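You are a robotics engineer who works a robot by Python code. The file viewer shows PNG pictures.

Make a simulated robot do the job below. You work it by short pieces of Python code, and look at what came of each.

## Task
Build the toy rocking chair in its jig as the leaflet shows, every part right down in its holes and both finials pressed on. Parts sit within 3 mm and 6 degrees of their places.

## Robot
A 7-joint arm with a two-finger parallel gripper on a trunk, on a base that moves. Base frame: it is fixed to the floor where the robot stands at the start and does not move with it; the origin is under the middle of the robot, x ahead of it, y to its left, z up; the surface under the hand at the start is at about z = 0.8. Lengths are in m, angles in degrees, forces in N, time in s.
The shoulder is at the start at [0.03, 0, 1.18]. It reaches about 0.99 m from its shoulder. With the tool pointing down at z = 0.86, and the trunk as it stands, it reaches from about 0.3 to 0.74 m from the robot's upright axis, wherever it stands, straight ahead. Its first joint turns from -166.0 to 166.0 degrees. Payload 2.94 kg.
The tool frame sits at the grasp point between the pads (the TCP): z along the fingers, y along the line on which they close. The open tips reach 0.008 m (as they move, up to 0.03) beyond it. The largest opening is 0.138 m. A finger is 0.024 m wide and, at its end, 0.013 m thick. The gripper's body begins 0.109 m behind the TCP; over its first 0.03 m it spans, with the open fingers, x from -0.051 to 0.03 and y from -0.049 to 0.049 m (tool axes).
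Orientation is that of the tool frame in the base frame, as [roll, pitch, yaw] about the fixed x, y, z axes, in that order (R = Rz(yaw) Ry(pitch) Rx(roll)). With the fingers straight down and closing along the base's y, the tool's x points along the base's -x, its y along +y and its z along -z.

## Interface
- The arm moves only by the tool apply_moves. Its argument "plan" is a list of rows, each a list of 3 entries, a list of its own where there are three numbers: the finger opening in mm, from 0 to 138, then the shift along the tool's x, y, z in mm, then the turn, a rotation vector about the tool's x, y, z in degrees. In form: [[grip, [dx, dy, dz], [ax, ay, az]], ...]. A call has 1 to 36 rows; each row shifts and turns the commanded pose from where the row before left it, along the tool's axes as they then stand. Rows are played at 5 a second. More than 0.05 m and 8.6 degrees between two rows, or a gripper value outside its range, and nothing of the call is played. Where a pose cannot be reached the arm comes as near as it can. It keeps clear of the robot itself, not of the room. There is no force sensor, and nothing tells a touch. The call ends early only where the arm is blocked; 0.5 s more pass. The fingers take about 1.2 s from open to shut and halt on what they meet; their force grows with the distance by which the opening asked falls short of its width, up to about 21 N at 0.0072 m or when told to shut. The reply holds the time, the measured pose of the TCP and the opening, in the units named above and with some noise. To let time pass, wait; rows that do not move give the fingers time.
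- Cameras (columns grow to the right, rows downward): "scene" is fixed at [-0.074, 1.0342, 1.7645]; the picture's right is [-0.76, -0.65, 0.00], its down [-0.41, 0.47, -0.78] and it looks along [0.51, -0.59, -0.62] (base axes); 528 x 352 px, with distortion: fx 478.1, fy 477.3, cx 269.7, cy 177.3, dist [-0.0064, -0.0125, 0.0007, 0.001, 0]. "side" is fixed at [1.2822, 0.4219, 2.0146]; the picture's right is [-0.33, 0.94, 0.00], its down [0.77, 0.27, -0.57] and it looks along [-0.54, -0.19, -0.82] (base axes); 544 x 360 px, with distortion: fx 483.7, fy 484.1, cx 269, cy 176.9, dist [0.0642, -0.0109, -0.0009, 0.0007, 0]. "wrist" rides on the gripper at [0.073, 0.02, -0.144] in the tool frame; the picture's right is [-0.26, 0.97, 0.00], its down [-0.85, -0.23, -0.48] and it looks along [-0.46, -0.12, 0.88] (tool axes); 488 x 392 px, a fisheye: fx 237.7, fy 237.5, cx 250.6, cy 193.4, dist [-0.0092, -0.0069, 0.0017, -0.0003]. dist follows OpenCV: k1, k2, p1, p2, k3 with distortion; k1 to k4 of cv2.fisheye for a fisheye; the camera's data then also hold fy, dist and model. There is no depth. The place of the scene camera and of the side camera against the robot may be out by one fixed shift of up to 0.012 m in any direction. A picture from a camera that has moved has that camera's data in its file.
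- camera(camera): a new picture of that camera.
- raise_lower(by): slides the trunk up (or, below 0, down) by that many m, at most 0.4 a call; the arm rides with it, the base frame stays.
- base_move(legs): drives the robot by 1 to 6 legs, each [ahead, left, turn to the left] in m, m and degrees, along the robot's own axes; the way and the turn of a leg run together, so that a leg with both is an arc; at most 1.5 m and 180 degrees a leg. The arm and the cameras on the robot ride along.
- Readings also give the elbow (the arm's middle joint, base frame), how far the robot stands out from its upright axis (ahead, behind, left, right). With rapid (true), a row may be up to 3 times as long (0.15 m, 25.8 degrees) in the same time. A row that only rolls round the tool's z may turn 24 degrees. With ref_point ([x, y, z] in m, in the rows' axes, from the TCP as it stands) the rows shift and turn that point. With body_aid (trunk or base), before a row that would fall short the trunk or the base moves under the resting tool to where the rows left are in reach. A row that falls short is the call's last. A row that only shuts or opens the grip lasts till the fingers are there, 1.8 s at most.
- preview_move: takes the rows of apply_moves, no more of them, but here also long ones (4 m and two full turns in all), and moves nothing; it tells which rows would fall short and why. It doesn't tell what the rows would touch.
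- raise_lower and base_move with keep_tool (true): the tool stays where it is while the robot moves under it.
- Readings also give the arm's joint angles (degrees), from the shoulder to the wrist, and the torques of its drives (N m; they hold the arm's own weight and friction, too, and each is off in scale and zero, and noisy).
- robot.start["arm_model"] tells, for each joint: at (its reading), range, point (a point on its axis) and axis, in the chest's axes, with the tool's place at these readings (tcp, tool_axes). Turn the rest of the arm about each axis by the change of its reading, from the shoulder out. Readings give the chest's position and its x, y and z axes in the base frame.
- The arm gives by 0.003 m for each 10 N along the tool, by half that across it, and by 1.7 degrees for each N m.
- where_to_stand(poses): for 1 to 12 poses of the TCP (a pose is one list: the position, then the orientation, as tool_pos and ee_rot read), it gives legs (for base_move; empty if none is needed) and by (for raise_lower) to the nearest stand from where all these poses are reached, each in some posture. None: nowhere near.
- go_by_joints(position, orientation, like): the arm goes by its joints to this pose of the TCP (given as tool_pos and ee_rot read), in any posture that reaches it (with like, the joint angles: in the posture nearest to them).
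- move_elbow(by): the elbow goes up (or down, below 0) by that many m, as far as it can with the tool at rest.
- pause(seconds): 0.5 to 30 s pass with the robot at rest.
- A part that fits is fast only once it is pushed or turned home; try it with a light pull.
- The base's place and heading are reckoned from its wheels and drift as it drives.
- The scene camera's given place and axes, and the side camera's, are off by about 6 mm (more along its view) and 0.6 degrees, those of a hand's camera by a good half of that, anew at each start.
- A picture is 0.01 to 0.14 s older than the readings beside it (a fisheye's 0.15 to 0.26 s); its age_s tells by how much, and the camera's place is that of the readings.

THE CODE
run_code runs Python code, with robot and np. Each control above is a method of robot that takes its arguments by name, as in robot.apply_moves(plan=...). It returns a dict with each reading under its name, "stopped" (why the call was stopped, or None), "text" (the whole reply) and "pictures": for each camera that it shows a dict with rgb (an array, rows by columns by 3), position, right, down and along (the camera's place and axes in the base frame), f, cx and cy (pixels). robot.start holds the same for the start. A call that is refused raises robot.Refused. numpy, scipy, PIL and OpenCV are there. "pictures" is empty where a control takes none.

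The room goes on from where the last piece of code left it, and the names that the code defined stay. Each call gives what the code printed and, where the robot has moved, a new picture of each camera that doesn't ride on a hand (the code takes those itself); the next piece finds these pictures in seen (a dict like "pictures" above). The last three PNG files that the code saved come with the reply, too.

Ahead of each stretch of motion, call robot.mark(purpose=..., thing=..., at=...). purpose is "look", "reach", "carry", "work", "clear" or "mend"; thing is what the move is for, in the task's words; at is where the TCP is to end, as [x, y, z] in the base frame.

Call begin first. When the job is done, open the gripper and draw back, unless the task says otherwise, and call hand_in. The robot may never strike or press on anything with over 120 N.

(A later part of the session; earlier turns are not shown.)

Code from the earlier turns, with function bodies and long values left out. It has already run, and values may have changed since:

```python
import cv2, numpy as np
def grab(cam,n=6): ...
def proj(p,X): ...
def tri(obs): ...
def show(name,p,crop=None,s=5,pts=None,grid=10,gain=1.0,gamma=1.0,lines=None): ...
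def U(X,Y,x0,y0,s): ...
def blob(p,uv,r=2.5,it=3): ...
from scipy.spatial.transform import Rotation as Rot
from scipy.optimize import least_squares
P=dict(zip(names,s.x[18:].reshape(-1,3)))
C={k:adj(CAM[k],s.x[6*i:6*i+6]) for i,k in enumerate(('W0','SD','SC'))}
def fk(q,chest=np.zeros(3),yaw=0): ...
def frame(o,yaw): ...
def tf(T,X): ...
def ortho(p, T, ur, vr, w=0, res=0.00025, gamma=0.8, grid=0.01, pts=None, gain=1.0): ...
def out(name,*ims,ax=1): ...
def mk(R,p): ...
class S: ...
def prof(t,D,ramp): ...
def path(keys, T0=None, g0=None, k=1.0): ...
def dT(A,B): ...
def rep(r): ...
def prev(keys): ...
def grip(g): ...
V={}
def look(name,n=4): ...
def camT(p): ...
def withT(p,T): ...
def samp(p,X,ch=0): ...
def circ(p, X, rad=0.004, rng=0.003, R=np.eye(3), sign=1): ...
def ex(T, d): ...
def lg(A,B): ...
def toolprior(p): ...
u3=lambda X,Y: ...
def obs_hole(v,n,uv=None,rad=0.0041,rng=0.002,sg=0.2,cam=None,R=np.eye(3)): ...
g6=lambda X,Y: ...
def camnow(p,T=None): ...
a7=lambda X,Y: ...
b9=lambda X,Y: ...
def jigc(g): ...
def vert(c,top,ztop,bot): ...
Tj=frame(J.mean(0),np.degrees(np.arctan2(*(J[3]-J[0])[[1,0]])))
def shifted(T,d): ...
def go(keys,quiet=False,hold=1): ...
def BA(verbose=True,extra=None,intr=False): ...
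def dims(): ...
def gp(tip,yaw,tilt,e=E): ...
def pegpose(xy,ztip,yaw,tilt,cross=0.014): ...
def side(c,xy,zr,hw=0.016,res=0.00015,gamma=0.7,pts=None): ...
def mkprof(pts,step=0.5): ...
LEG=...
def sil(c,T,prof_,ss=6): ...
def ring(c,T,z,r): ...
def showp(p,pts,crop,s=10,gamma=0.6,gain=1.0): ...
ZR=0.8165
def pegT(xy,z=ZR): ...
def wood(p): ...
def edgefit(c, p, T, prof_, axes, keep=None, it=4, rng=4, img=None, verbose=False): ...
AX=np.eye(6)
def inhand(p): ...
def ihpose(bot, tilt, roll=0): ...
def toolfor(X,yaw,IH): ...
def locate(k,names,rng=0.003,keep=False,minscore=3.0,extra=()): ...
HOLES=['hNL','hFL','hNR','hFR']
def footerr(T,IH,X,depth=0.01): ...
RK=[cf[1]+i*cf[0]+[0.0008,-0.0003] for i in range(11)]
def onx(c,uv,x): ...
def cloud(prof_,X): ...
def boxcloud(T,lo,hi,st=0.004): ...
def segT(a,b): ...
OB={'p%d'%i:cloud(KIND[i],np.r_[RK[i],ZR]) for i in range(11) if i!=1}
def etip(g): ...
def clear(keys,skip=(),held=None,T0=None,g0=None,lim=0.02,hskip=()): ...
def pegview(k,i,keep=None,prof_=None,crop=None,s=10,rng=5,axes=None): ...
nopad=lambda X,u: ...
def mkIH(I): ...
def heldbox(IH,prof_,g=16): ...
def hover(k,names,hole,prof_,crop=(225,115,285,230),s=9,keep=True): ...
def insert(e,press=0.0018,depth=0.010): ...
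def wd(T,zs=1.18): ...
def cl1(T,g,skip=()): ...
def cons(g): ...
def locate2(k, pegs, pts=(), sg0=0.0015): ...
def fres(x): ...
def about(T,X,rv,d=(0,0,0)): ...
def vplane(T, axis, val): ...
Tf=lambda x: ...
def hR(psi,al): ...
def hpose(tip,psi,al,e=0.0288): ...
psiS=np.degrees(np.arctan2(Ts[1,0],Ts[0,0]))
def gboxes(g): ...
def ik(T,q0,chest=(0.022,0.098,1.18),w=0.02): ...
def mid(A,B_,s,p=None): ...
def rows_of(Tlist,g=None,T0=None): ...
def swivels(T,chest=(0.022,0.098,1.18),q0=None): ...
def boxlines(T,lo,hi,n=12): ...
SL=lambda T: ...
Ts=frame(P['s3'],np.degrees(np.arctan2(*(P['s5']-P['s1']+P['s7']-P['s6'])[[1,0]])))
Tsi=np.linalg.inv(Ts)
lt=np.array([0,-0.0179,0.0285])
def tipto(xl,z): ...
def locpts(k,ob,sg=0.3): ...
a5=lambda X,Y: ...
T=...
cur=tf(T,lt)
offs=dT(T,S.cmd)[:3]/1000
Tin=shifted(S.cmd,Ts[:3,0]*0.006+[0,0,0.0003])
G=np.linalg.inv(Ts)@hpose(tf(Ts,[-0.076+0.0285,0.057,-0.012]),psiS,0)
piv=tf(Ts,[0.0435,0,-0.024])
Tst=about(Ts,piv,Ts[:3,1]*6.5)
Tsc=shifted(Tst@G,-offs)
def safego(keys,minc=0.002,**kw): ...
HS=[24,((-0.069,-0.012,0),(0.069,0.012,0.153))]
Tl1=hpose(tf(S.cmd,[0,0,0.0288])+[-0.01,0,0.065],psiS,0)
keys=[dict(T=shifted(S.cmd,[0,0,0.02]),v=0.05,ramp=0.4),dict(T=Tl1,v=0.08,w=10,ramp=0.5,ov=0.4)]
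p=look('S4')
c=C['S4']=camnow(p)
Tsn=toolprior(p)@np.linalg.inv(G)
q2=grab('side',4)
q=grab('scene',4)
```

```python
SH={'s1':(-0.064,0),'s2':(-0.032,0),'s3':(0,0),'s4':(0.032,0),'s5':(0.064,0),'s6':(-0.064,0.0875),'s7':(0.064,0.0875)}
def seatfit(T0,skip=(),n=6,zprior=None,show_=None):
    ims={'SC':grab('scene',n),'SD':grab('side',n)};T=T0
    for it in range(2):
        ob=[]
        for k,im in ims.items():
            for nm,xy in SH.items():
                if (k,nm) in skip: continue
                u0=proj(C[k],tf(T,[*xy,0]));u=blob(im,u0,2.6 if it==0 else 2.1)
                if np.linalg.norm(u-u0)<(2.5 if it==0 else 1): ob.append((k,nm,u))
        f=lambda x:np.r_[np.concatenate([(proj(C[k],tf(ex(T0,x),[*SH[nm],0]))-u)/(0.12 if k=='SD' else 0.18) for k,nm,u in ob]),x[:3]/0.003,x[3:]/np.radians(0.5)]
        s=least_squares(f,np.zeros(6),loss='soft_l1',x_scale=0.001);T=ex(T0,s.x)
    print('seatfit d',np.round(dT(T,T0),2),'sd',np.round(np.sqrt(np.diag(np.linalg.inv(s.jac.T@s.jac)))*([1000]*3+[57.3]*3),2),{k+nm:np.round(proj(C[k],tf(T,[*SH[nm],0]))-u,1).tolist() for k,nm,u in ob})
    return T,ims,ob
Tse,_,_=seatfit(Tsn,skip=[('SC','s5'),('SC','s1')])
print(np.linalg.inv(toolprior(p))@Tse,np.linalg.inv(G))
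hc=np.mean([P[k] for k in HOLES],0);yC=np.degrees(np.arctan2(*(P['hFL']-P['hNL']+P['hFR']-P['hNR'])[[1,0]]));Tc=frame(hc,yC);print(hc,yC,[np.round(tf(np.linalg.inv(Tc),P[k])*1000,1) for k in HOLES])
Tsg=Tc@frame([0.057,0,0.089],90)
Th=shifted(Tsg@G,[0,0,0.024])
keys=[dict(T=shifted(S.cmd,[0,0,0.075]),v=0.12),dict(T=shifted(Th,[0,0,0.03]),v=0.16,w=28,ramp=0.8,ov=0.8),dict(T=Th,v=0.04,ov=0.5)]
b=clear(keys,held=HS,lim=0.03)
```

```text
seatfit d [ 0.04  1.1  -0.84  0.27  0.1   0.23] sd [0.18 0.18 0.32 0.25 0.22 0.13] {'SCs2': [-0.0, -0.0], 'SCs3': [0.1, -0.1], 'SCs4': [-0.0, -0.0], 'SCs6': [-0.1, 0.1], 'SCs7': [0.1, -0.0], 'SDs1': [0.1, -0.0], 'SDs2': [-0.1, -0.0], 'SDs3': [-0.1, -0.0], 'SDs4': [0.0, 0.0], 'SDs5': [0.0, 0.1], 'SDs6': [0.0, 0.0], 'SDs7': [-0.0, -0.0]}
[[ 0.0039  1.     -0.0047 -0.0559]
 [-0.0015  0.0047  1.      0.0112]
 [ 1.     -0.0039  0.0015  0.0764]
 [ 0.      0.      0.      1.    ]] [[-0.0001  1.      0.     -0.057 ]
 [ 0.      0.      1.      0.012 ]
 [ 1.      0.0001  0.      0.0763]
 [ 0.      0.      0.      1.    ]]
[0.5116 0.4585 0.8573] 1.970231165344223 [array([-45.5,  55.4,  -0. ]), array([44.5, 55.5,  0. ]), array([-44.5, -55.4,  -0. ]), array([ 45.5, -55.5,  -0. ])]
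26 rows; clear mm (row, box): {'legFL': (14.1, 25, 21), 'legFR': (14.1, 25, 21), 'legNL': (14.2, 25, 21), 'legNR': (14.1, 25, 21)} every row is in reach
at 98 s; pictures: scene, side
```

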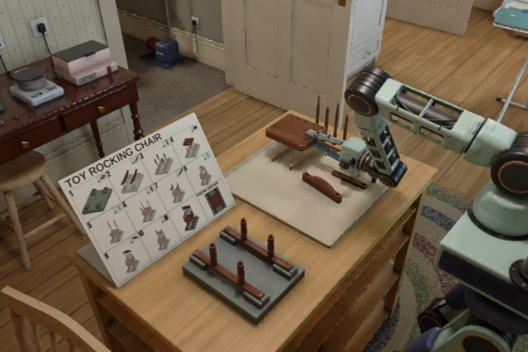

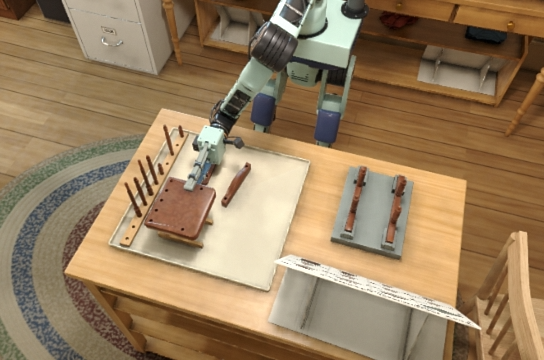

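```python
q=grab('scene',12);q2=grab('side',12);ims=[];LT={}
def pegfix(Tp,pr,ims_,keep=None,zs=(0.9,)):
    # per camera: fit the outline by two sideways shifts, return pixel of axis points
    o={}
    for k,im in ims_.items():
        c=C[k];Tf,pt=edgefit(c,im,Tp,pr,[np.r_[c['right'],0,0,0],np.r_[c['down'],0,0,0]],keep=keep,rng=1.5,it=3)
        o[k]=proj(c,tf(Tf,[0,0,pr[-1,0]*zs[0]]))
    return o
for k in HOLES:
    Tp=frame(P[k],0);o=pegfix(Tp,LEG,{'SC':q,'SD':q2});X0_=tf(Tp,[0,0,0.0675])
    X,res_=tri([(C[a],u) for a,u in o.items()]);print(k,{a:np.round(u-proj(C[a],X0_),2) for a,u in o.items()},np.round((X-X0_)*1000,2))
for v in ('H16','H11','H10','H8','H5'):
    for k in HOLES:
        u=proj(C[v],P[k]+[0,0,0.06])
        if u[0]>300 or u[0]<200:
            if (v,k) in (('H5','hNL'),('H5','hNR'),('H10','hNR'),('H8','hNR')): continue
            Tf,pt=edgefit(C[v],V[v],frame(P[k],0),LEG,AX[[0,1,3,4]],rng=2);print(v,k,np.round((tf(Tf,[0,0,0.07])-P[k]-[0,0,0.07])*1000,2),np.round((Tf[:3,3]-P[k])*1000,2))
safego(keys,held=HS,lim=0.03)
p=look('S5');Tse,ims,ob=seatfit(toolprior(p)@np.linalg.inv(G));print('seat-goal',np.round(dT(Tse,Tsg),2))
c=C['S5']=camnow(p)
show('a.png',p,None,3,lines=[proj(c,l) for l in SL(Tse)]+[sil(c,frame(P[k],0),LEG)[::6] for k in HOLES],grid=20,gamma=0.7)
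out('b.png',show(None,ims['SD'],(330,140,430,250),8,pts=[u for k,_,u in ob if k=='SD']),show(None,ims['SC'],(190,190,300,300),8,pts=[u for k,_,u in ob if k=='SC'],gamma=0.7))
```

```text
hNL {'SC': array([-0.12,  0.6 ]), 'SD': array([0.13, 0.41])} [-0.02  0.63 -1.58]
hFL {'SC': array([-0.4 ,  0.46]), 'SD': array([0.1 , 0.43])} [ 0.49  0.74 -1.21]
hNR {'SC': array([0.08, 0.78]), 'SD': array([0.49, 0.07])} [-1.13  1.18 -1.11]
hFR {'SC': array([0.05, 0.33]), 'SD': array([0.28, 0.17])} [-0.35  0.58 -0.7 ]
H16 hNL [-0.66 -0.26 -0.01] [0.23 0.03 0.  ]
H16 hFL [-0.29 -0.08 -0.  ] [-0.74 -0.35  0.  ]
H11 hNL [ 0.09  0.09 -0.  ] [0.   0.15 0.  ]
H11 hFL [-1.66 -0.76 -0.01] [-0.55 -0.26  0.  ]
H10 hFR [-0.53  0.2  -0.01] [-1.78  0.57  0.  ]
H8 hFR [-1.04  0.23 -0.  ] [-0.58  0.01  0.  ]
H5 hFL [-0.09  0.21 -0.  ] [-0.25  0.53  0.  ]
26 rows; clear mm (row, box): {'legFL': (14.1, 25, 21), 'legFR': (14.1, 25, 21), 'legNL': (14.2, 25, 21), 'legNR': (14.1, 25, 21)} every row is in reach
t 103.9 stop None gap 0.024 cmd [0.5142 0.3823 0.9583] read-cmd [-0.18  0.54  0.12 -0.1   0.1  -0.08] fk-cmd [ 0.81  0.16 -0.73 -0.03  0.06 -0.09]
   q [-11.1, 68.1, -11.7, 97.5, -82.6, -99.2, 105.9] tau [-0.02, -20.5, 0.97, -4.83, 0.7, -3.04, -0.12] chest [0.0237, 0.0988, 1.1784]
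seatfit d [-0.51 -0.09  0.77 -0.49 -0.31  0.  ] sd [0.14 0.13 0.2  0.2  0.24 0.11] {'SCs1': [-0.1, 0.0], 'SCs2': [-0.2, -0.0], 'SCs3': [-0.1, -0.0], 'SCs4': [0.0, -0.1], 'SCs5': [0.2, -0.0], 'SCs6': [0.0, 0.1], 'SCs7': [0.1, 0.1], 'SDs1': [0.1, 0.1], 'SDs2': [-0.1, 0.0], 'SDs3': [-0.0, 0.0], 'SDs4': [-0.1, -0.0], 'SDs5': [-0.0, -0.0], 'SDs6': [0.1, -0.2], 'SDs7': [0.0, -0.0]}
seat-goal [-0.48  0.13 24.35 -0.58 -0.22 -0.1 ]
at 104 s; pictures: scene, side, a.png, b.png
```

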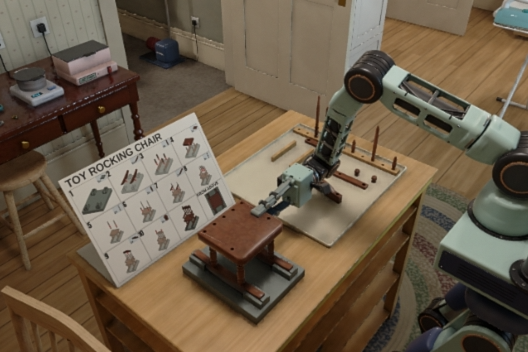

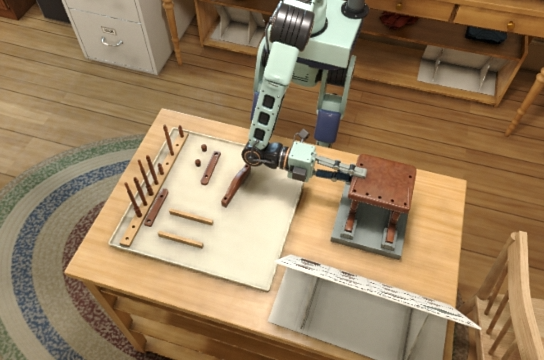

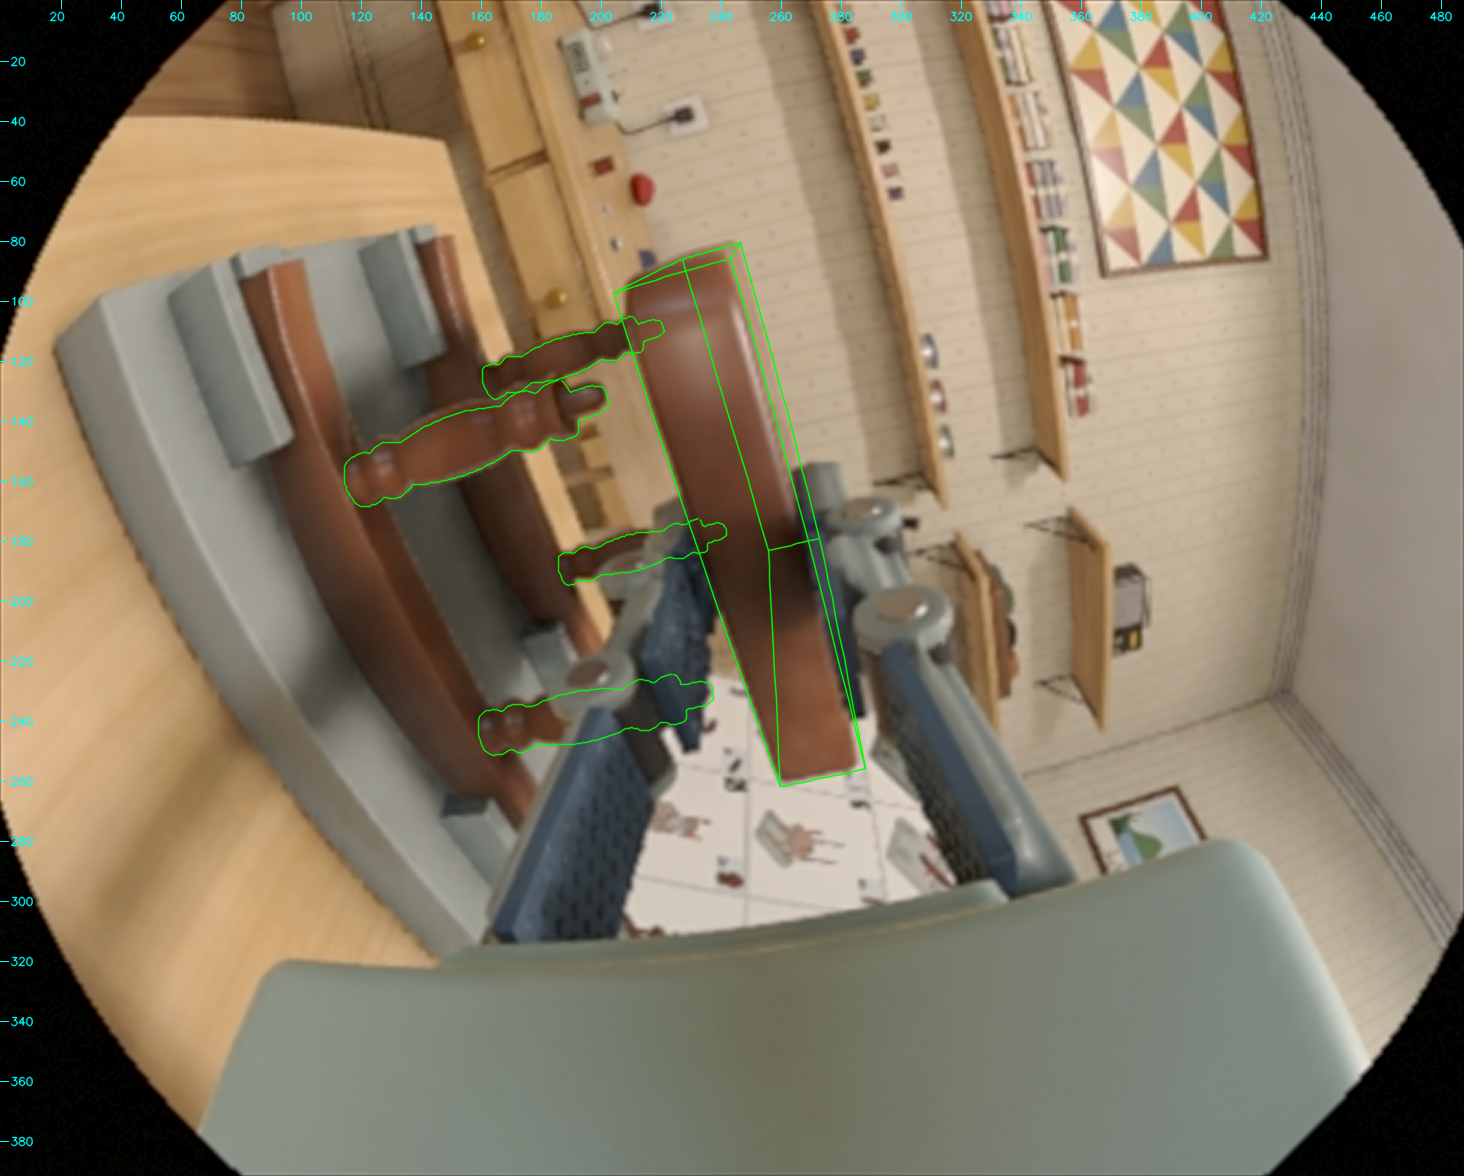

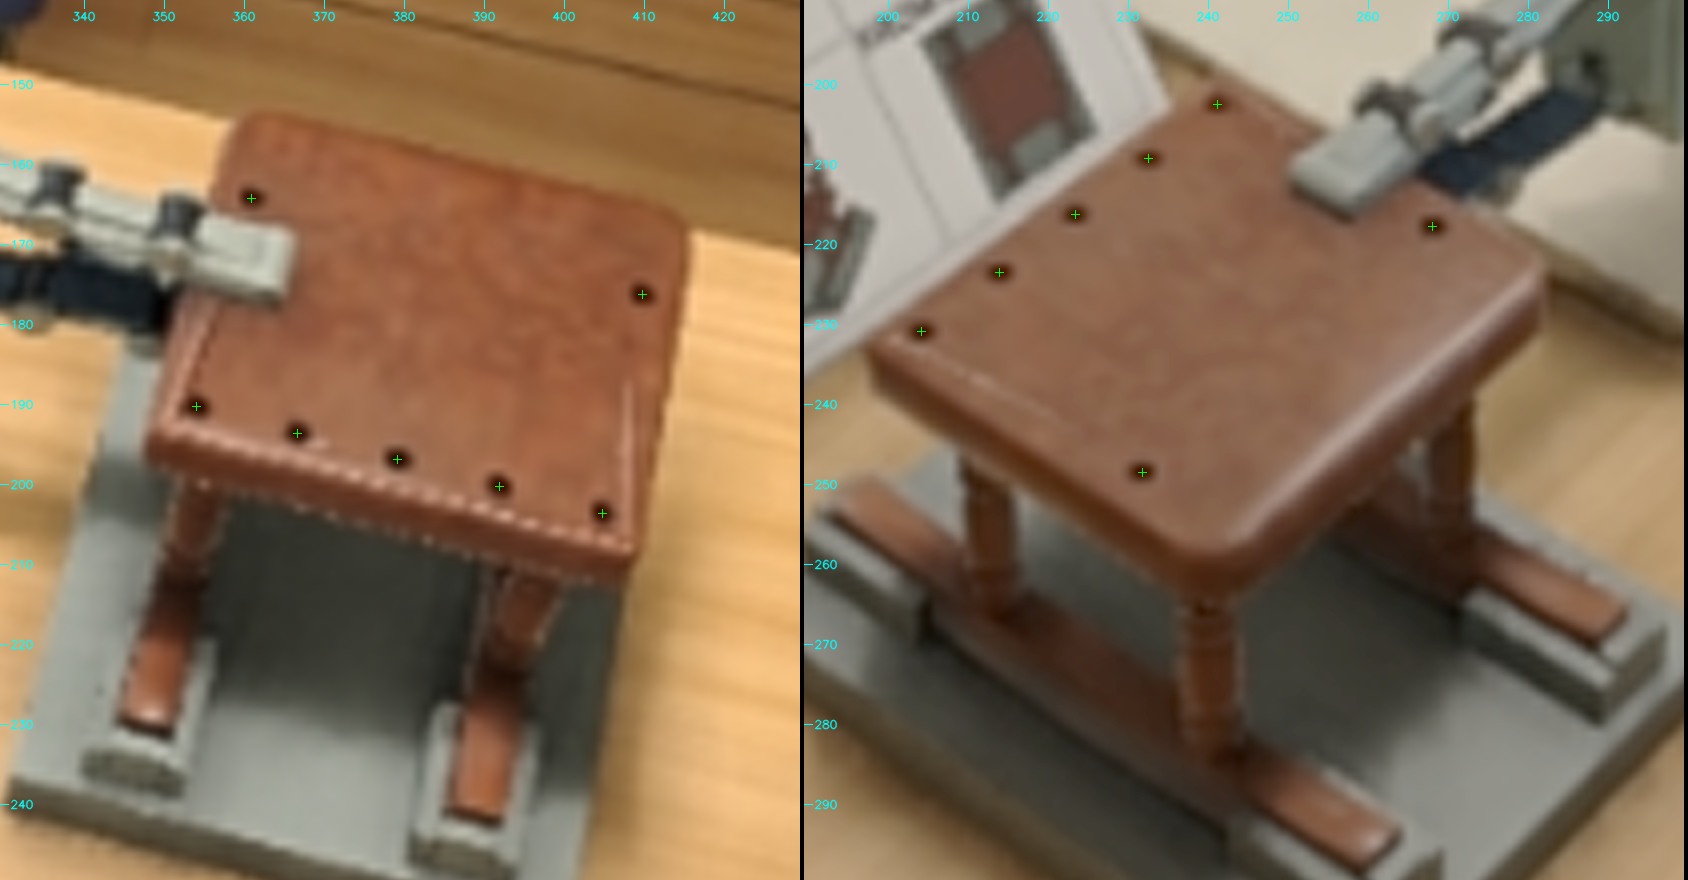

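```python
ctr=lambda T:tf(T,[0,0.057,-0.024])
Tgoal=about(Tsg,ctr(Tsg),[0,0,0.3],[-0.0002,0.0004,0])
def seaterr(Tse):
    e=np.r_[(ctr(Tse)-ctr(Tgoal))*1000,dT(Tse,Tgoal)[3:]];print('seat centre error',np.round(e,2));return e
e=seaterr(Tse)
T1=about(S.cmd,ctr(Tse),-e[3:],[-e[0]/1000,-e[1]/1000,-e[2]/1000+0.012])
go([dict(T=T1,v=0.02,ramp=0.3)])
p=look('S6');Tse,ims,ob=seatfit(about(Tgoal,ctr(Tgoal),[0,0,0],[0,0,0.012]));e=seaterr(Tse)
c=C['S6']=camnow(p)
out('a.png',showp(p,[sil(c,frame(P[k],0),LEG)[::8] for k in HOLES],(120,80,290,270),6,gamma=0.7))
```

```text
seat centre error [-0.19 -0.42 24.15 -0.58 -0.22 -0.4 ]
t 105.2 stop None gap 0.024 cmd [0.5149 0.3826 0.9453] read-cmd [0.75 1.22 1.25 0.2  0.41 0.02] fk-cmd [ 0.48  1.87 -1.   -0.04  0.6   0.15]
   q [-10.8, 70.6, -11.1, 95.1, -82.8, -99.5, 106.4] tau [-0.47, -21.33, 0.89, -4.37, 0.7, -2.88, -0.11] chest [0.0237, 0.0988, 1.1784]
seatfit d [-0.13  1.56 -0.08  0.04  0.43  0.16] sd [0.14 0.13 0.21 0.18 0.23 0.11] {'SCs1': [-0.0, -0.1], 'SCs2': [-0.1, -0.1], 'SCs3': [0.0, -0.1], 'SCs4': [0.1, -0.1], 'SCs5': [0.1, -0.0], 'SCs6': [-0.0, 0.1], 'SCs7': [0.2, 0.1], 'SDs1': [0.2, 0.1], 'SDs2': [-0.1, 0.0], 'SDs3': [-0.0, 0.1], 'SDs4': [-0.1, -0.0], 'SDs5': [0.0, -0.0], 'SDs6': [0.1, -0.0], 'SDs7': [0.0, -0.0]}
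seat centre error [-0.3   1.42 12.34  0.04  0.43  0.16]
at 105 s; pictures: scene, side, a.png
```

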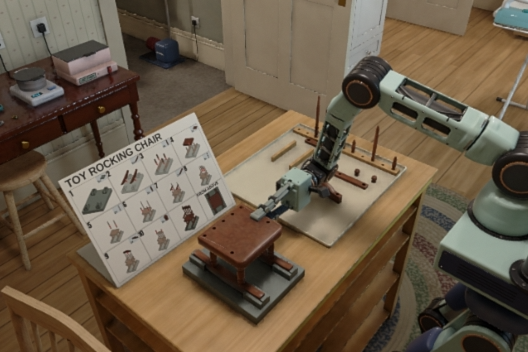

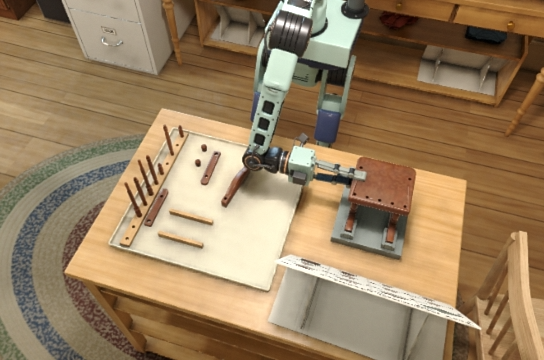

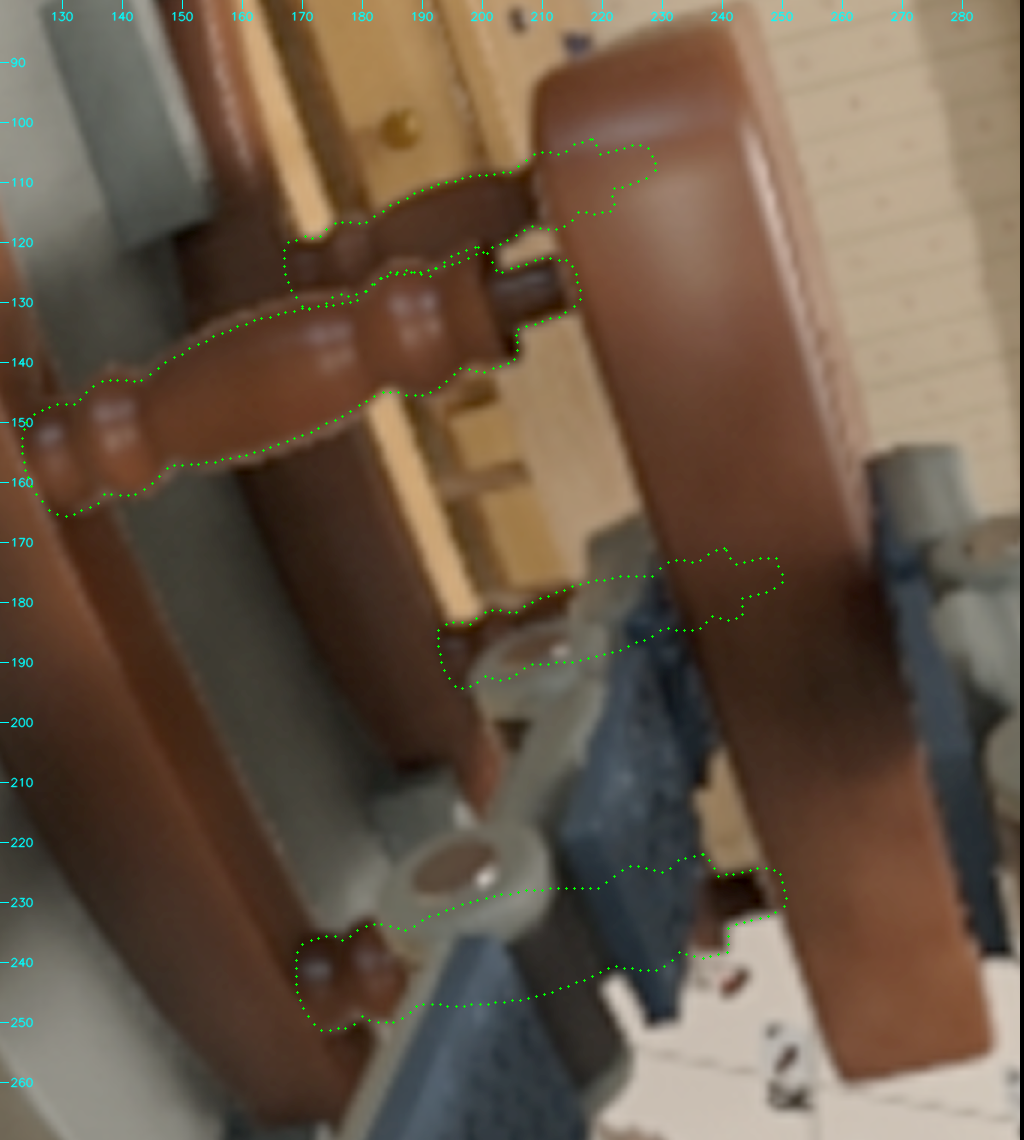

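```python
T1=about(S.cmd,ctr(Tse),[0,-0.3,-0.1],[0.0003,-0.0012,-0.0013])
go([dict(T=T1,v=0.01,ramp=0.2)])
Tse,ims,ob=seatfit(about(Tgoal,ctr(Tgoal),[0,0,0],[0,0,0.011]));e=seaterr(Tse)
```

```text
t 105.9 stop None gap 0.024 cmd [0.5151 0.3814 0.9441] read-cmd [-0.76 -0.08  0.93 -0.09  0.4   0.03] fk-cmd [ 0.57  0.69  0.1  -0.05  0.39  0.11]
   q [-10.6, 70.6, -11.2, 95.2, -82.9, -99.6, 105.8] tau [-0.14, -20.74, 0.87, -4.43, 0.67, -3.03, -0.15] chest [0.0237, 0.0988, 1.1784]
seatfit d [-0.53 -0.19  0.07 -0.09 -0.01  0.12] sd [0.13 0.12 0.2  0.18 0.22 0.11] {'SCs1': [0.0, 0.0], 'SCs2': [-0.1, -0.1], 'SCs3': [-0.0, -0.1], 'SCs4': [0.0, -0.1], 'SCs5': [0.1, -0.0], 'SCs6': [-0.0, 0.0], 'SCs7': [0.1, 0.1], 'SDs1': [0.1, 0.1], 'SDs2': [-0.0, 0.0], 'SDs3': [-0.1, 0.0], 'SDs4': [-0.1, -0.0], 'SDs5': [0.0, 0.0], 'SDs6': [0.0, -0.1], 'SDs7': [0.1, -0.0]}
seat centre error [-0.52 -0.34 11.06 -0.09 -0.01  0.12]
at 106 s; pictures: scene, side
```

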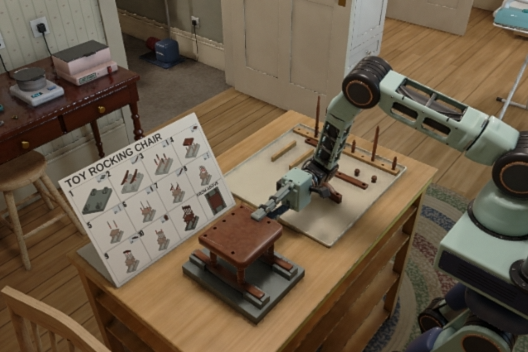

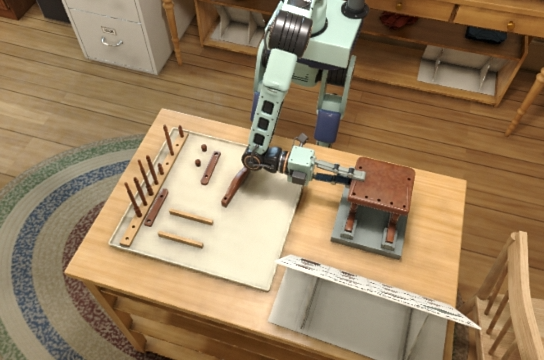

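```python
go([dict(T=shifted(S.cmd,[0.0004,-0.0002,-0.0045]),v=0.01,ramp=0.2)])
Tse,ims,ob=seatfit(about(Tgoal,ctr(Tgoal),[0,0,0],[0,0,0.007]));e=seaterr(Tse)
```

```text
t 107.0 stop None gap 0.024 cmd [0.5155 0.3812 0.9396] read-cmd [-0.66  0.72 -0.87 -0.19  0.39  0.13] fk-cmd [ 0.12  1.66 -0.95 -0.11  0.42  0.24]
   q [-10.6, 71.4, -11.1, 94.5, -82.9, -99.5, 105.7] tau [-0.37, -20.86, 0.83, -4.76, 0.67, -2.98, -0.08] chest [0.0237, 0.0988, 1.1784]
seatfit d [-0.22 -0.36 -0.95  0.02 -0.    0.09] sd [0.15 0.13 0.22 0.2  0.25 0.12] {'SCs1': [-0.0, -0.0], 'SCs2': [-0.1, -0.1], 'SCs3': [-0.1, -0.1], 'SCs4': [0.1, -0.1], 'SCs5': [0.1, -0.1], 'SCs6': [0.0, 0.1], 'SCs7': [0.1, 0.2], 'SDs1': [0.2, 0.1], 'SDs2': [0.0, 0.1], 'SDs3': [-0.1, 0.1], 'SDs4': [-0.1, -0.0], 'SDs5': [0.0, -0.0], 'SDs6': [0.2, -0.2], 'SDs7': [0.0, 0.0]}
seat centre error [-0.21 -0.44  6.05  0.02 -0.    0.09]
at 107 s; pictures: scene, side
```

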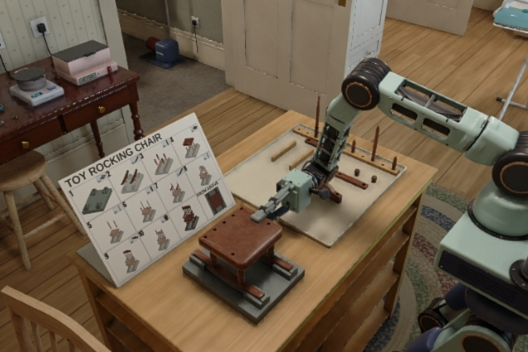

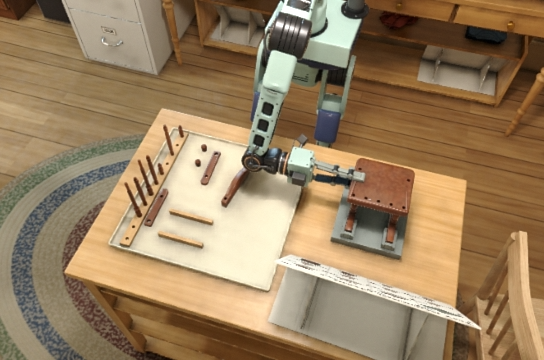

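```python
go([dict(T=shifted(S.cmd,[0,0,-0.0078]),v=0.012,ramp=0.2)])
Tse,ims,ob=seatfit(Tgoal);e=seaterr(Tse)
p=look('S7');c=C['S7']=camnow(p)
out('a.png',showp(p,[sil(c,frame(P[k],0),LEG)[::8] for k in HOLES],(120,80,290,270),6,gamma=0.7))
```

```text
t 108.3 stop None gap 0.024 cmd [0.5155 0.3812 0.9318] read-cmd [-0.86  0.52  2.23  0.32  0.12  0.23] fk-cmd [-1.38  2.16  2.69  0.33  0.32  0.25]
   q [-10.4, 72.5, -10.8, 93.6, -82.8, -99.7, 105.4] tau [-0.31, -17.65, -0.12, -3.84, 0.29, -1.07, -0.03] chest [0.0218, 0.0988, 1.1793]
seatfit d [-0.12 -0.36  1.38  0.22 -0.12  0.15] sd [0.14 0.13 0.22 0.2  0.24 0.12] {'SCs1': [-0.0, -0.1], 'SCs2': [-0.1, -0.0], 'SCs3': [-0.1, -0.1], 'SCs4': [0.1, 0.0], 'SCs5': [0.1, -0.1], 'SCs6': [0.0, 0.1], 'SCs7': [0.1, 0.1], 'SDs1': [0.2, 0.1], 'SDs2': [0.0, 0.0], 'SDs3': [-0.1, 0.1], 'SDs4': [-0.0, 0.0], 'SDs5': [-0.1, -0.0], 'SDs6': [0.1, -0.1], 'SDs7': [0.0, -0.0]}
seat centre error [-0.07 -0.42  1.26  0.22 -0.12  0.15]
at 108 s; pictures: scene, side, a.png
```

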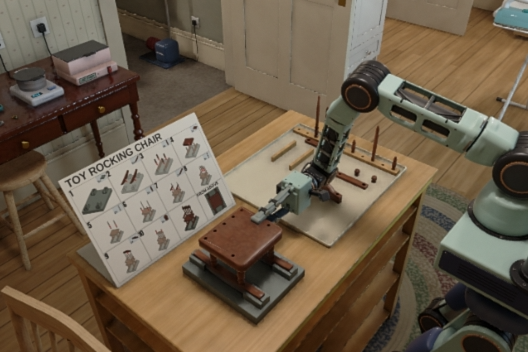

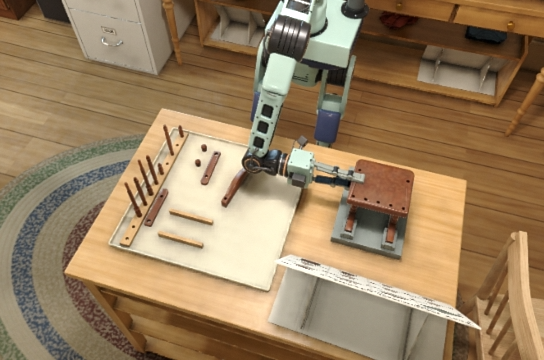

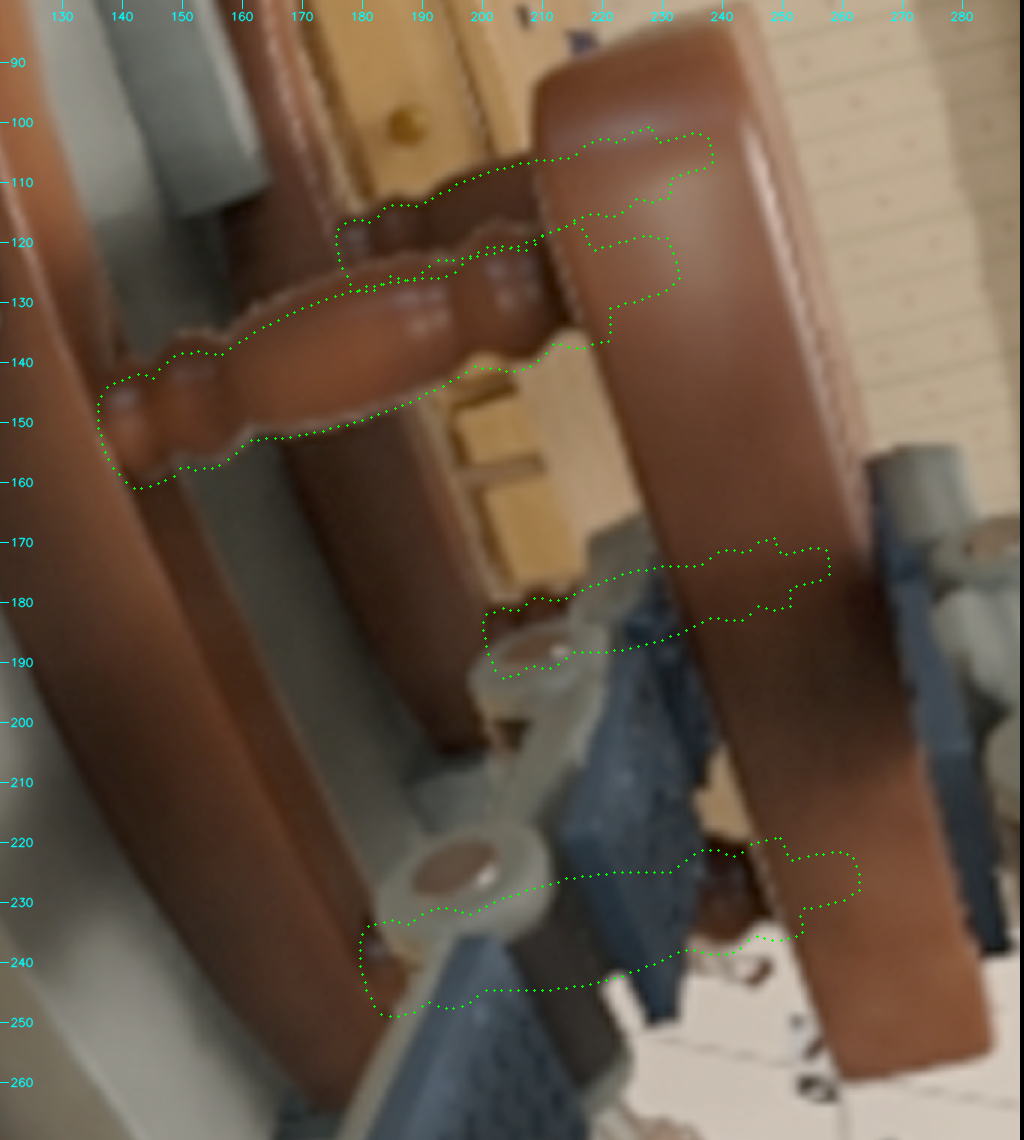

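```python
robot.mark(purpose='clear',thing='seat',at=list(S.cmd[:3,3]+[0,-0.06,0.01]))
grip(40)
Tse,ims,ob=seatfit(Tgoal);e=seaterr(Tse);Tseat=Tse
OB['seat']=boxcloud(Tseat,[-0.076,-0.012,-0.024],[0.076,0.125,0])
Tg=pegpose(RK[8]+[0.001,0.001],ZR+0.046,-4,12,0.02);print(wd(Tg),wd(shifted(Tg,[0,0,0.14])))
T1=shifted(S.cmd,-S.cmd[:3,2]*0.055+[0,0,0.002]);T2=shifted(Tg,[0,0,0.135])
keys=[dict(T=T1,v=0.12,ramp=0.4),dict(T=mid(T1,T2,0.6,[0.63,0.12,1.04]),g=32,ov=0.25),dict(T=T2,ov=0.5),dict(T=Tg,g=26,v=0.12,ov=0.3)]
b=clear(keys,lim=0.03)
q=np.array(S.r['joint angles'])
for i,T in enumerate(path(keys)[1]):
    q=ik(T,q)
    if i%3==0: print(i,np.round(q),fk(q,np.array([0.022,0.098,1.18]))[2][3])
```

```text
t 109.0 stop None gap 0.0394 cmd [0.5155 0.3812 0.9318] read-cmd [-1.86  0.62  1.93 -0.17 -0.11  0.23] fk-cmd [-0.06  1.78  1.41 -0.03 -0.08  0.14]
   q [-10.4, 72.4, -10.9, 93.6, -82.8, -99.4, 105.1] tau [-0.01, -18.68, 0.58, -4.4, 0.3, -1.94, -0.12] chest [0.0222, 0.099, 1.1791]
seatfit d [-0.34 -0.17  1.39  0.09 -0.27 -0.04] sd [0.15 0.12 0.22 0.2  0.25 0.12] {'SCs1': [-0.0, -0.1], 'SCs2': [-0.1, -0.0], 'SCs3': [0.0, -0.2], 'SCs4': [0.1, -0.0], 'SCs5': [0.1, -0.1], 'SCs6': [0.0, 0.1], 'SCs7': [0.2, 0.1], 'SDs1': [0.1, 0.1], 'SDs2': [0.0, 0.0], 'SDs3': [-0.1, 0.1], 'SDs4': [-0.0, 0.0], 'SDs5': [-0.0, 0.0], 'SDs6': [0.1, -0.1], 'SDs7': [0.0, -0.0]}
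seat centre error [-0.22 -0.1   1.12  0.09 -0.27 -0.04]
0.6864188054058084 0.6958247735892129
27 rows; clear mm (row, box): {'legFR': (24.4, 0, 13), 'legNR': (25.9, 0, 13), 'seat': (4.6, 0, 5), 'p8': (7.1, 26, 13), 'p7': (12.3, 26, 16), 'p6': (23.9, 26, 1)} every row is in reach
0 [ -10.   73.  -11.   93.  -83. -100.  105.] [0.4017 0.1524 1.2545]
3 [  -6.   73.  -14.   93.  -87. -103.  105.] [0.4047 0.1267 1.2546]
6 [ -8.  60. -26.  96. -92. -95. 113.] [0.3784 0.1275 1.3328]
9 [ -12.   51.  -39.   92. -103.  -86.  125.] [0.3458 0.1404 1.3866]
12 [ -13.   52.  -49.   80. -112.  -82.  133.] [0.3468 0.1388 1.3854]
15 [  -5.   60.  -54.   62. -116.  -80.  138.] [0.3751 0.1002 1.3424]
18 [   5.   70.  -58.   39. -119.  -78.  145.] [0.3923 0.0381 1.2866]
21 [   5.   73.  -57.   41. -118.  -73.  144.] [0.3986 0.04   1.2653]
24 [   5.   78.  -56.   43. -116.  -67.  142.] [0.4051 0.0415 1.2339]
at 109 s; pictures: scene, side
```

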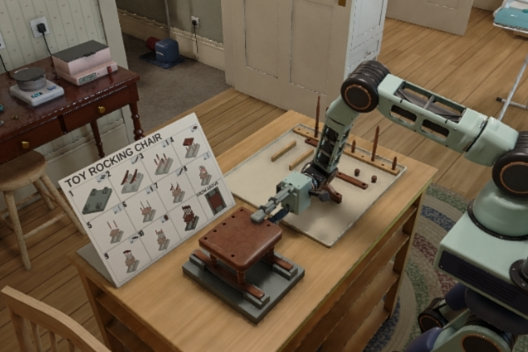

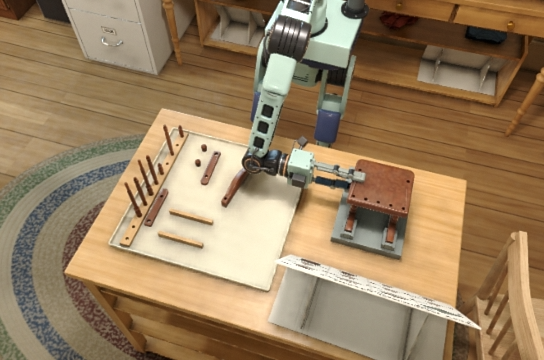

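```python
CH=np.array([0.022,0.098,1.18])
def fkq(q): p_,R,_,_=fk(q,CH);U_,_,V_=np.linalg.svd(R);return mk(U_@V_,p_)
def jfn(Ta,Tb,qa,qb,lift=0.0):
    qa=ik(Ta,qa);qb=ik(Tb,qb);ea=lg(Ta,fkq(qa));eb=lg(Tb,fkq(qb))
    f0=lambda s:shifted(ex(fkq(qa+(qb-qa)*s),ea*(1-s)+eb*s),[0,0,lift*np.sin(np.pi*s)])
    ss=np.linspace(0,1,61);Tl_=[f0(s) for s in ss];d=np.array([max(np.linalg.norm(lg(b,a)[:3])/0.22,np.degrees(np.linalg.norm(lg(b,a)[3:]))/39) for a,b in zip(Tl_[:-1],Tl_[1:])]);cs=np.r_[0,np.cumsum(d)]
    print('joints',np.round(qa),np.round(qb))
    return dict(T=Tb,fn=lambda s:f0(np.interp(s*cs[-1],cs,ss)),D=cs[-1])
def path(keys,T0=None,g0=None,k=1.0):
    T0=S.cmd if T0 is None else T0; g0=S.grip if g0 is None else g0
    segs=[];T=T0;g=g0;t=0
    for K in keys:
        Tn=K.get('T',T);gn=K.get('g',g)
        dp=Tn[:3,3]-T[:3,3];rv=Rot.from_matrix(Tn[:3,:3]@T[:3,:3].T).as_rotvec()
        ramp=K.get('ramp',0.5)
        D=max(np.linalg.norm(dp)/K.get('v',0.22),np.degrees(np.linalg.norm(rv))/K.get('w',39),K.get('D',0))*k+ramp
        t0=max(0,t-K.get('ov',0.0)) if segs else 0
        fn=(lambda s,f=K['fn'],T=T:lg(f(s),T)) if 'fn' in K else (lambda s,d=np.r_[dp,rv]:d*s)
        segs.append((t0,D,ramp,fn,gn-g));t=max(t,t0+D);T=Tn;g=gn
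    n=max(1,int(np.ceil(t/0.2-1e-6)));ts=np.arange(1,n+1)*t/n;Ts=[];gs=[]
    for tt in ts:
        Tt=T0;g=g0
        for t0,D,ramp,fn,dg in segs:
            s=float(prof(tt-t0,D,ramp));Tt=ex(Tt,fn(s));g+=dg*s
        Ts.append(Tt);gs.append(g)
    rows=rows_of(Ts,0,T0)
    for r_,g in zip(rows,gs): r_[0]=float(np.clip(round(g,2),0,138))
    if max(np.linalg.norm(x[1]) for x in rows)>49.5 or max(np.linalg.norm(x[2]) for x in rows)>8.5: return path(keys,T0,g0,k*1.04)
    return rows,Ts
def simq(keys,ev=3):
    q=np.array(S.r['joint angles']);Tl_=path(keys)[1]
    for i,T in enumerate(Tl_):
        q=ik(T,q)
        if i%ev==0 or i==len(Tl_)-1: print(i,np.round(q),np.round(T[:3,3],3))
    return q
K=jfn(T1,T2,S.r['joint angles'],[24,62,8,45,-4,60,-20])
keys=[dict(T=T1,v=0.12,ramp=0.4),dict(K,g=32,ov=0.2),dict(T=Tg,g=26,v=0.12,ov=0.3)]
b=clear(keys,lim=0.03);q=simq(keys)
```

```text
joints [  -6.   73.  -14.   93.  -87. -104.  105.] [ 24.  63.   7.  37.  -3.  69. -16.]
36 rows; clear mm (row, box): {'legFR': (24.4, 0, 13), 'legNR': (25.9, 0, 13), 'seat': (4.6, 0, 5), 'leaflet': (5.3, 10, 13), 'p8': (7.1, 35, 13), 'p7': (12.3, 35, 16), 'p6': (23.9, 35, 1)} every row is in reach
0 [ -10.   73.  -11.   93.  -83. -100.  105.] [0.516 0.377 0.932]
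3 [  -6.   73.  -14.   93.  -87. -103.  105.] [0.518 0.326 0.933]
6 [ -6.  73. -16.  89. -79. -94.  97.] [0.585 0.317 0.909]
9 [ -7.  73. -18.  84. -68. -82.  88.] [0.682 0.282 0.892]
12 [ -7.  73. -22.  78. -57. -67.  79.] [0.779 0.216 0.892]
15 [ -8.  73. -28.  72. -47. -51.  72.] [0.858 0.119 0.907]
18 [ -7.  73. -34.  65. -45. -31.  72.] [0.901 0.    0.931]
21 [ -7.  75. -49.  57. -90. -22. 124.] [ 0.888 -0.123  0.956]
24 [  -3.   77.  -66.   46. -112.  -52.  152.] [ 0.816 -0.184  0.981]
27 [   5.   72.  -63.   37. -116.  -78.  146.] [ 0.75  -0.163  1.021]
30 [   4.   75.  -62.   41. -114.  -75.  143.] [ 0.746 -0.16   0.977]
33 [   4.   80.  -60.   43. -112.  -69.  141.] [ 0.746 -0.16   0.908]
35 [   4.   81.  -59.   42. -112.  -67.  141.] [ 0.746 -0.16   0.89 ]
at 109 s; pictures: scene, side
```

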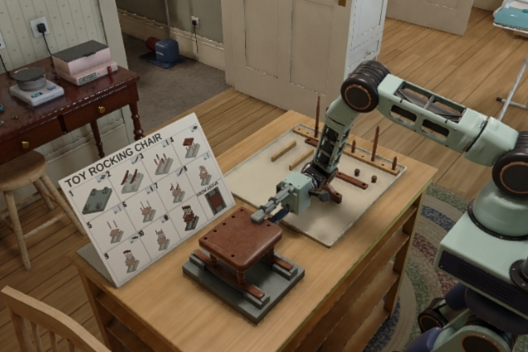

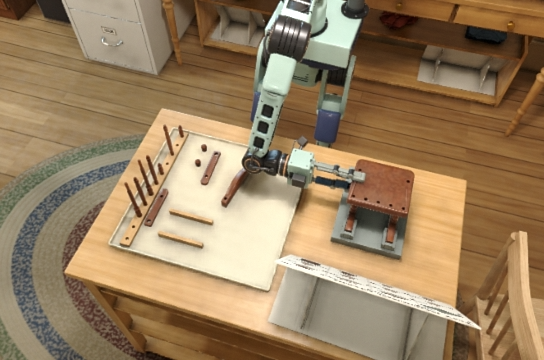

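```python
def rolled(psi,al,roll,p):
    return mk(hR(psi,al)@Rot.from_euler('z',roll,degrees=True).as_matrix(),p)
print(np.round(np.degrees(Rot.from_matrix(hR(-4,78).T@T2[:3,:3]).as_rotvec())))
for psi,al,roll,pp in [(10,35,50,[0.64,0.12,1.0]),(5,40,60,[0.66,0.08,1.02]),(0,45,60,[0.66,0.06,1.03]),(15,45,60,[0.64,0.14,1.0])]:
    print(psi,al,roll)
    keys=[dict(T=T1,v=0.12,ramp=0.4),dict(T=rolled(psi,al,roll,pp),g=32,ov=0.25),dict(T=T2,ov=0.5),dict(T=Tg,g=26,v=0.12,ov=0.3)]
    q=simq(keys,4)
```

```text
[  0.   0. -90.]
10 35 50
0 [ -10.   73.  -11.   93.  -83. -100.  105.] [0.516 0.377 0.932]
4 [  -5.   72.  -14.   96.  -85. -103.  106.] [0.523 0.317 0.936]
8 [  0.  64. -12. 113. -69. -97. 117.] [0.557 0.26  0.955]
12 [  2.  52. -10. 128. -50. -83. 132.] [0.591 0.203 0.973]
16 [ -2.  36.  -9. 132. -30. -54. 148.] [0.624 0.146 0.992]
20 [  4.  31.  -7. 122. -49. -32. 159.] [0.653 0.085 1.003]
24 [   8.   36.  -14.  103. -100.  -37.  177.] [0.678 0.019 1.009]
28 [   7.   45.  -23.   81. -125.  -51.  176.] [ 0.703 -0.046  1.015]
32 [  10.   56.  -27.   56. -140.  -64.  165.] [ 0.727 -0.111  1.021]
36 [  13.   65.  -29.   37. -148.  -71.  153.] [ 0.746 -0.16   1.02 ]
40 [  12.   70.  -27.   42. -147.  -62.  150.] [ 0.746 -0.16   0.931]
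43 [  13.   73.  -27.   42. -146.  -58.  150.] [ 0.746 -0.16   0.89 ]
5 40 60
0 [ -10.   73.  -11.   93.  -83. -100.  105.] [0.516 0.377 0.932]
4 [  -5.   72.  -14.   96.  -85. -103.  107.] [0.524 0.316 0.937]
8 [  2.  65. -12. 112. -70. -98. 119.] [0.559 0.255 0.958]
12 [  4.  53. -10. 126. -52. -85. 136.] [0.595 0.193 0.98 ]
16 [  1.  37.  -9. 131. -35. -57. 156.] [0.63  0.132 1.002]
20 [  3.  28.  -5. 121. -36. -22. 172.] [0.663 0.072 1.02 ]
24 [ 15.  32.  -3. 107. -95. -25. 195.] [0.681 0.021 1.021]
28 [  13.   40.  -13.   89. -124.  -41.  195.] [ 0.7   -0.031  1.022]
32 [  13.   49.  -16.   68. -141.  -55.  183.] [ 0.718 -0.082  1.024]
36 [  15.   59.  -18.   47. -153.  -66.  166.] [ 0.736 -0.134  1.025]
40 [  16.   64.  -19.   39. -158.  -68.  155.] [ 0.746 -0.16   1.003]
44 [  16.   70.  -18.   43. -156.  -58.  153.] [ 0.746 -0.16   0.908]
46 [  16.   72.  -17.   42. -156.  -57.  153.] [ 0.746 -0.16   0.89 ]
0 45 60
0 [ -10.   73.  -11.   93.  -83. -100.  105.] [0.516 0.377 0.932]
4 [  -5.   72.  -14.   96.  -84. -103.  107.] [0.524 0.315 0.937]
8 [  2.  64. -12. 113. -70. -98. 119.] [0.557 0.252 0.96 ]
12 [  4.  51. -11. 127. -52. -85. 136.] [0.591 0.188 0.983]
16 [  1.  35. -10. 132. -36. -55. 157.] [0.625 0.125 1.006]
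20 [  2.  26.  -5. 120. -32. -14. 175.] [0.658 0.063 1.028]
24 [ 52.  40.  48. 109. -59.   9. 153.] [0.678 0.015 1.029]
28 [ 62.  59.  69.  93. -56.  37. 104.] [ 0.696 -0.031  1.028]
32 [ 57.  67.  73.  73. -56.  58.  64.] [ 0.714 -0.078  1.027]
36 [ 47.  72.  73.  53. -60.  73.  28.] [ 0.732 -0.124  1.026]
40 [ 39.  74.  71.  37. -65.  79.  -0.] [ 0.746 -0.16   1.021]
44 [ 41.  80.  68.  42. -68.  71.   2.] [ 0.746 -0.16   0.932]
47 [ 41.  84.  67.  42. -69.  68.   2.] [ 0.746 -0.16   0.89 ]
15 45 60
0 [ -10.   73.  -11.   93.  -83. -100.  105.] [0.516 0.377 0.932]
4 [  -5.   72.  -14.   96.  -84. -103.  107.] [0.523 0.318 0.936]
8 [ -1.  63. -13. 113. -70. -95. 121.] [0.555 0.27  0.954]
12 [ -1.  50. -12. 127. -53. -79. 139.] [0.587 0.221 0.971]
16 [ -5.  35. -11. 129. -41. -48. 162.] [0.618 0.173 0.988]
20 [  4.  29.  -1. 118. -64. -19. 188.] [0.648 0.118 1.002]
24 [   5.   35.  -12.  102. -113.  -33.  204.] [0.672 0.048 1.008]
28 [   8.   43.  -18.   82. -133.  -49.  194.] [ 0.697 -0.021  1.014]
32 [  11.   53.  -19.   60. -147.  -61.  177.] [ 0.721 -0.09   1.019]
36 [  15.   63.  -20.   38. -156.  -70.  157.] [ 0.744 -0.156  1.025]
40 [  15.   67.  -20.   42. -156.  -62.  153.] [ 0.746 -0.16   0.956]
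44 [  15.   72.  -19.   42. -155.  -57.  153.] [ 0.746 -0.16   0.89 ]
at 109 s; pictures: none, as the robot has not moved
```

```python
def endq(keys):
    q=np.array(S.r['joint angles']);Tl_=path(keys)[1];mx=0
    for T in Tl_:
        q2=ik(T,q);mx=max(mx,np.abs(q2-q).max());q=q2
    return q,mx,len(Tl_)
for psi in (-5,-15,-25):
  for al in (30,45):
    for pp in ([0.66,0.04,1.02],[0.64,0.0,1.03]):
        keys=[dict(T=T1,v=0.12,ramp=0.4),dict(T=rolled(psi,al,-50,pp),g=32,ov=0.25),dict(T=T2,ov=0.5)]
        q,mx,n=endq(keys);print(psi,al,pp,np.round(q),round(mx),n)
```

```text
-5 30 [0.66, 0.04, 1.02] [   7.   70.  -56.   37. -122.  -78.  147.] 22 27
-5 30 [0.64, 0.0, 1.03] [   6.   71.  -58.   37. -120.  -78.  146.] 19 27
-5 45 [0.66, 0.04, 1.02] [   7.   70.  -56.   37. -122.  -78.  147.] 18 25
-5 45 [0.64, 0.0, 1.03] [   6.   70.  -58.   37. -121.  -78.  146.] 16 25
-15 30 [0.66, 0.04, 1.02] [   8.   69.  -51.   37. -127.  -76.  148.] 29 28
-15 30 [0.64, 0.0, 1.03] [   7.   69.  -53.   37. -125.  -77.  147.] 26 28
-15 45 [0.66, 0.04, 1.02] [   7.   69.  -52.   37. -126.  -76.  148.] 24 27
-15 45 [0.64, 0.0, 1.03] [   7.   70.  -54.   37. -124.  -77.  147.] 20 27
-25 30 [0.66, 0.04, 1.02] [ 33.  66.  39.  37. -34.  72.  -7.] 28 30
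-25 30 [0.64, 0.0, 1.03] [ 34.  67.  44.  37. -39.  73.  -6.] 35 30
-25 45 [0.66, 0.04, 1.02] [ 34.  67.  40.  37. -35.  72.  -7.] 26 29
-25 45 [0.64, 0.0, 1.03] [ 34.  67.  44.  37. -38.  73.  -6.] 32 29
at 109 s; pictures: none, as the robot has not moved
```

```python
for psi in (-22,-28,-34,-40,-46):
  for al,pp in ((45,[0.66,0.04,1.02]),(55,[0.66,0.03,1.02]),(55,[0.62,0.06,1.02])):
        keys=[dict(T=T1,v=0.12,ramp=0.4),dict(T=rolled(psi,al,-70,pp),g=32,ov=0.25),dict(T=T2,ov=0.5)]
        q,mx,n=endq(keys);print(psi,al,pp,np.round(q),round(mx),n)
```

```text
-22 45 [0.66, 0.04, 1.02] [   7.   69.  -52.   37. -126.  -77.  147.] 28 26
-22 55 [0.66, 0.03, 1.02] [   7.   70.  -56.   37. -122.  -77.  147.] 16 25
-22 55 [0.62, 0.06, 1.02] [   7.   70.  -54.   37. -124.  -77.  147.] 18 25
-28 45 [0.66, 0.04, 1.02] [ 33.  66.  37.  37. -32.  72.  -8.] 27 27
-28 55 [0.66, 0.03, 1.02] [   7.   70.  -55.   37. -123.  -77.  147.] 15 26
-28 55 [0.62, 0.06, 1.02] [   7.   69.  -53.   37. -125.  -77.  147.] 17 26
-34 45 [0.66, 0.04, 1.02] [ 32.  65.  34.  37. -29.  71.  -9.] 23 28
-34 55 [0.66, 0.03, 1.02] [   7.   69.  -54.   37. -124.  -77.  147.] 14 27
-34 55 [0.62, 0.06, 1.02] [   7.   69.  -52.   37. -126.  -77.  147.] 16 27
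-40 45 [0.66, 0.04, 1.02] [ 31.  65.  32.  37. -27.  71.  -9.] 21 29
-40 55 [0.66, 0.03, 1.02] [   7.   69.  -52.   37. -126.  -77.  147.] 15 28
-40 55 [0.62, 0.06, 1.02] [   8.   69.  -51.   37. -127.  -76.  148.] 18 28
-46 45 [0.66, 0.04, 1.02] [ 31.  65.  31.  37. -26.  71.  -9.] 18 31
-46 55 [0.66, 0.03, 1.02] [   8.   69.  -51.   37. -127.  -76.  148.] 15 30
-46 55 [0.62, 0.06, 1.02] [   8.   68.  -49.   37. -129.  -76.  148.] 18 30
at 109 s; pictures: none, as the robot has not moved
```

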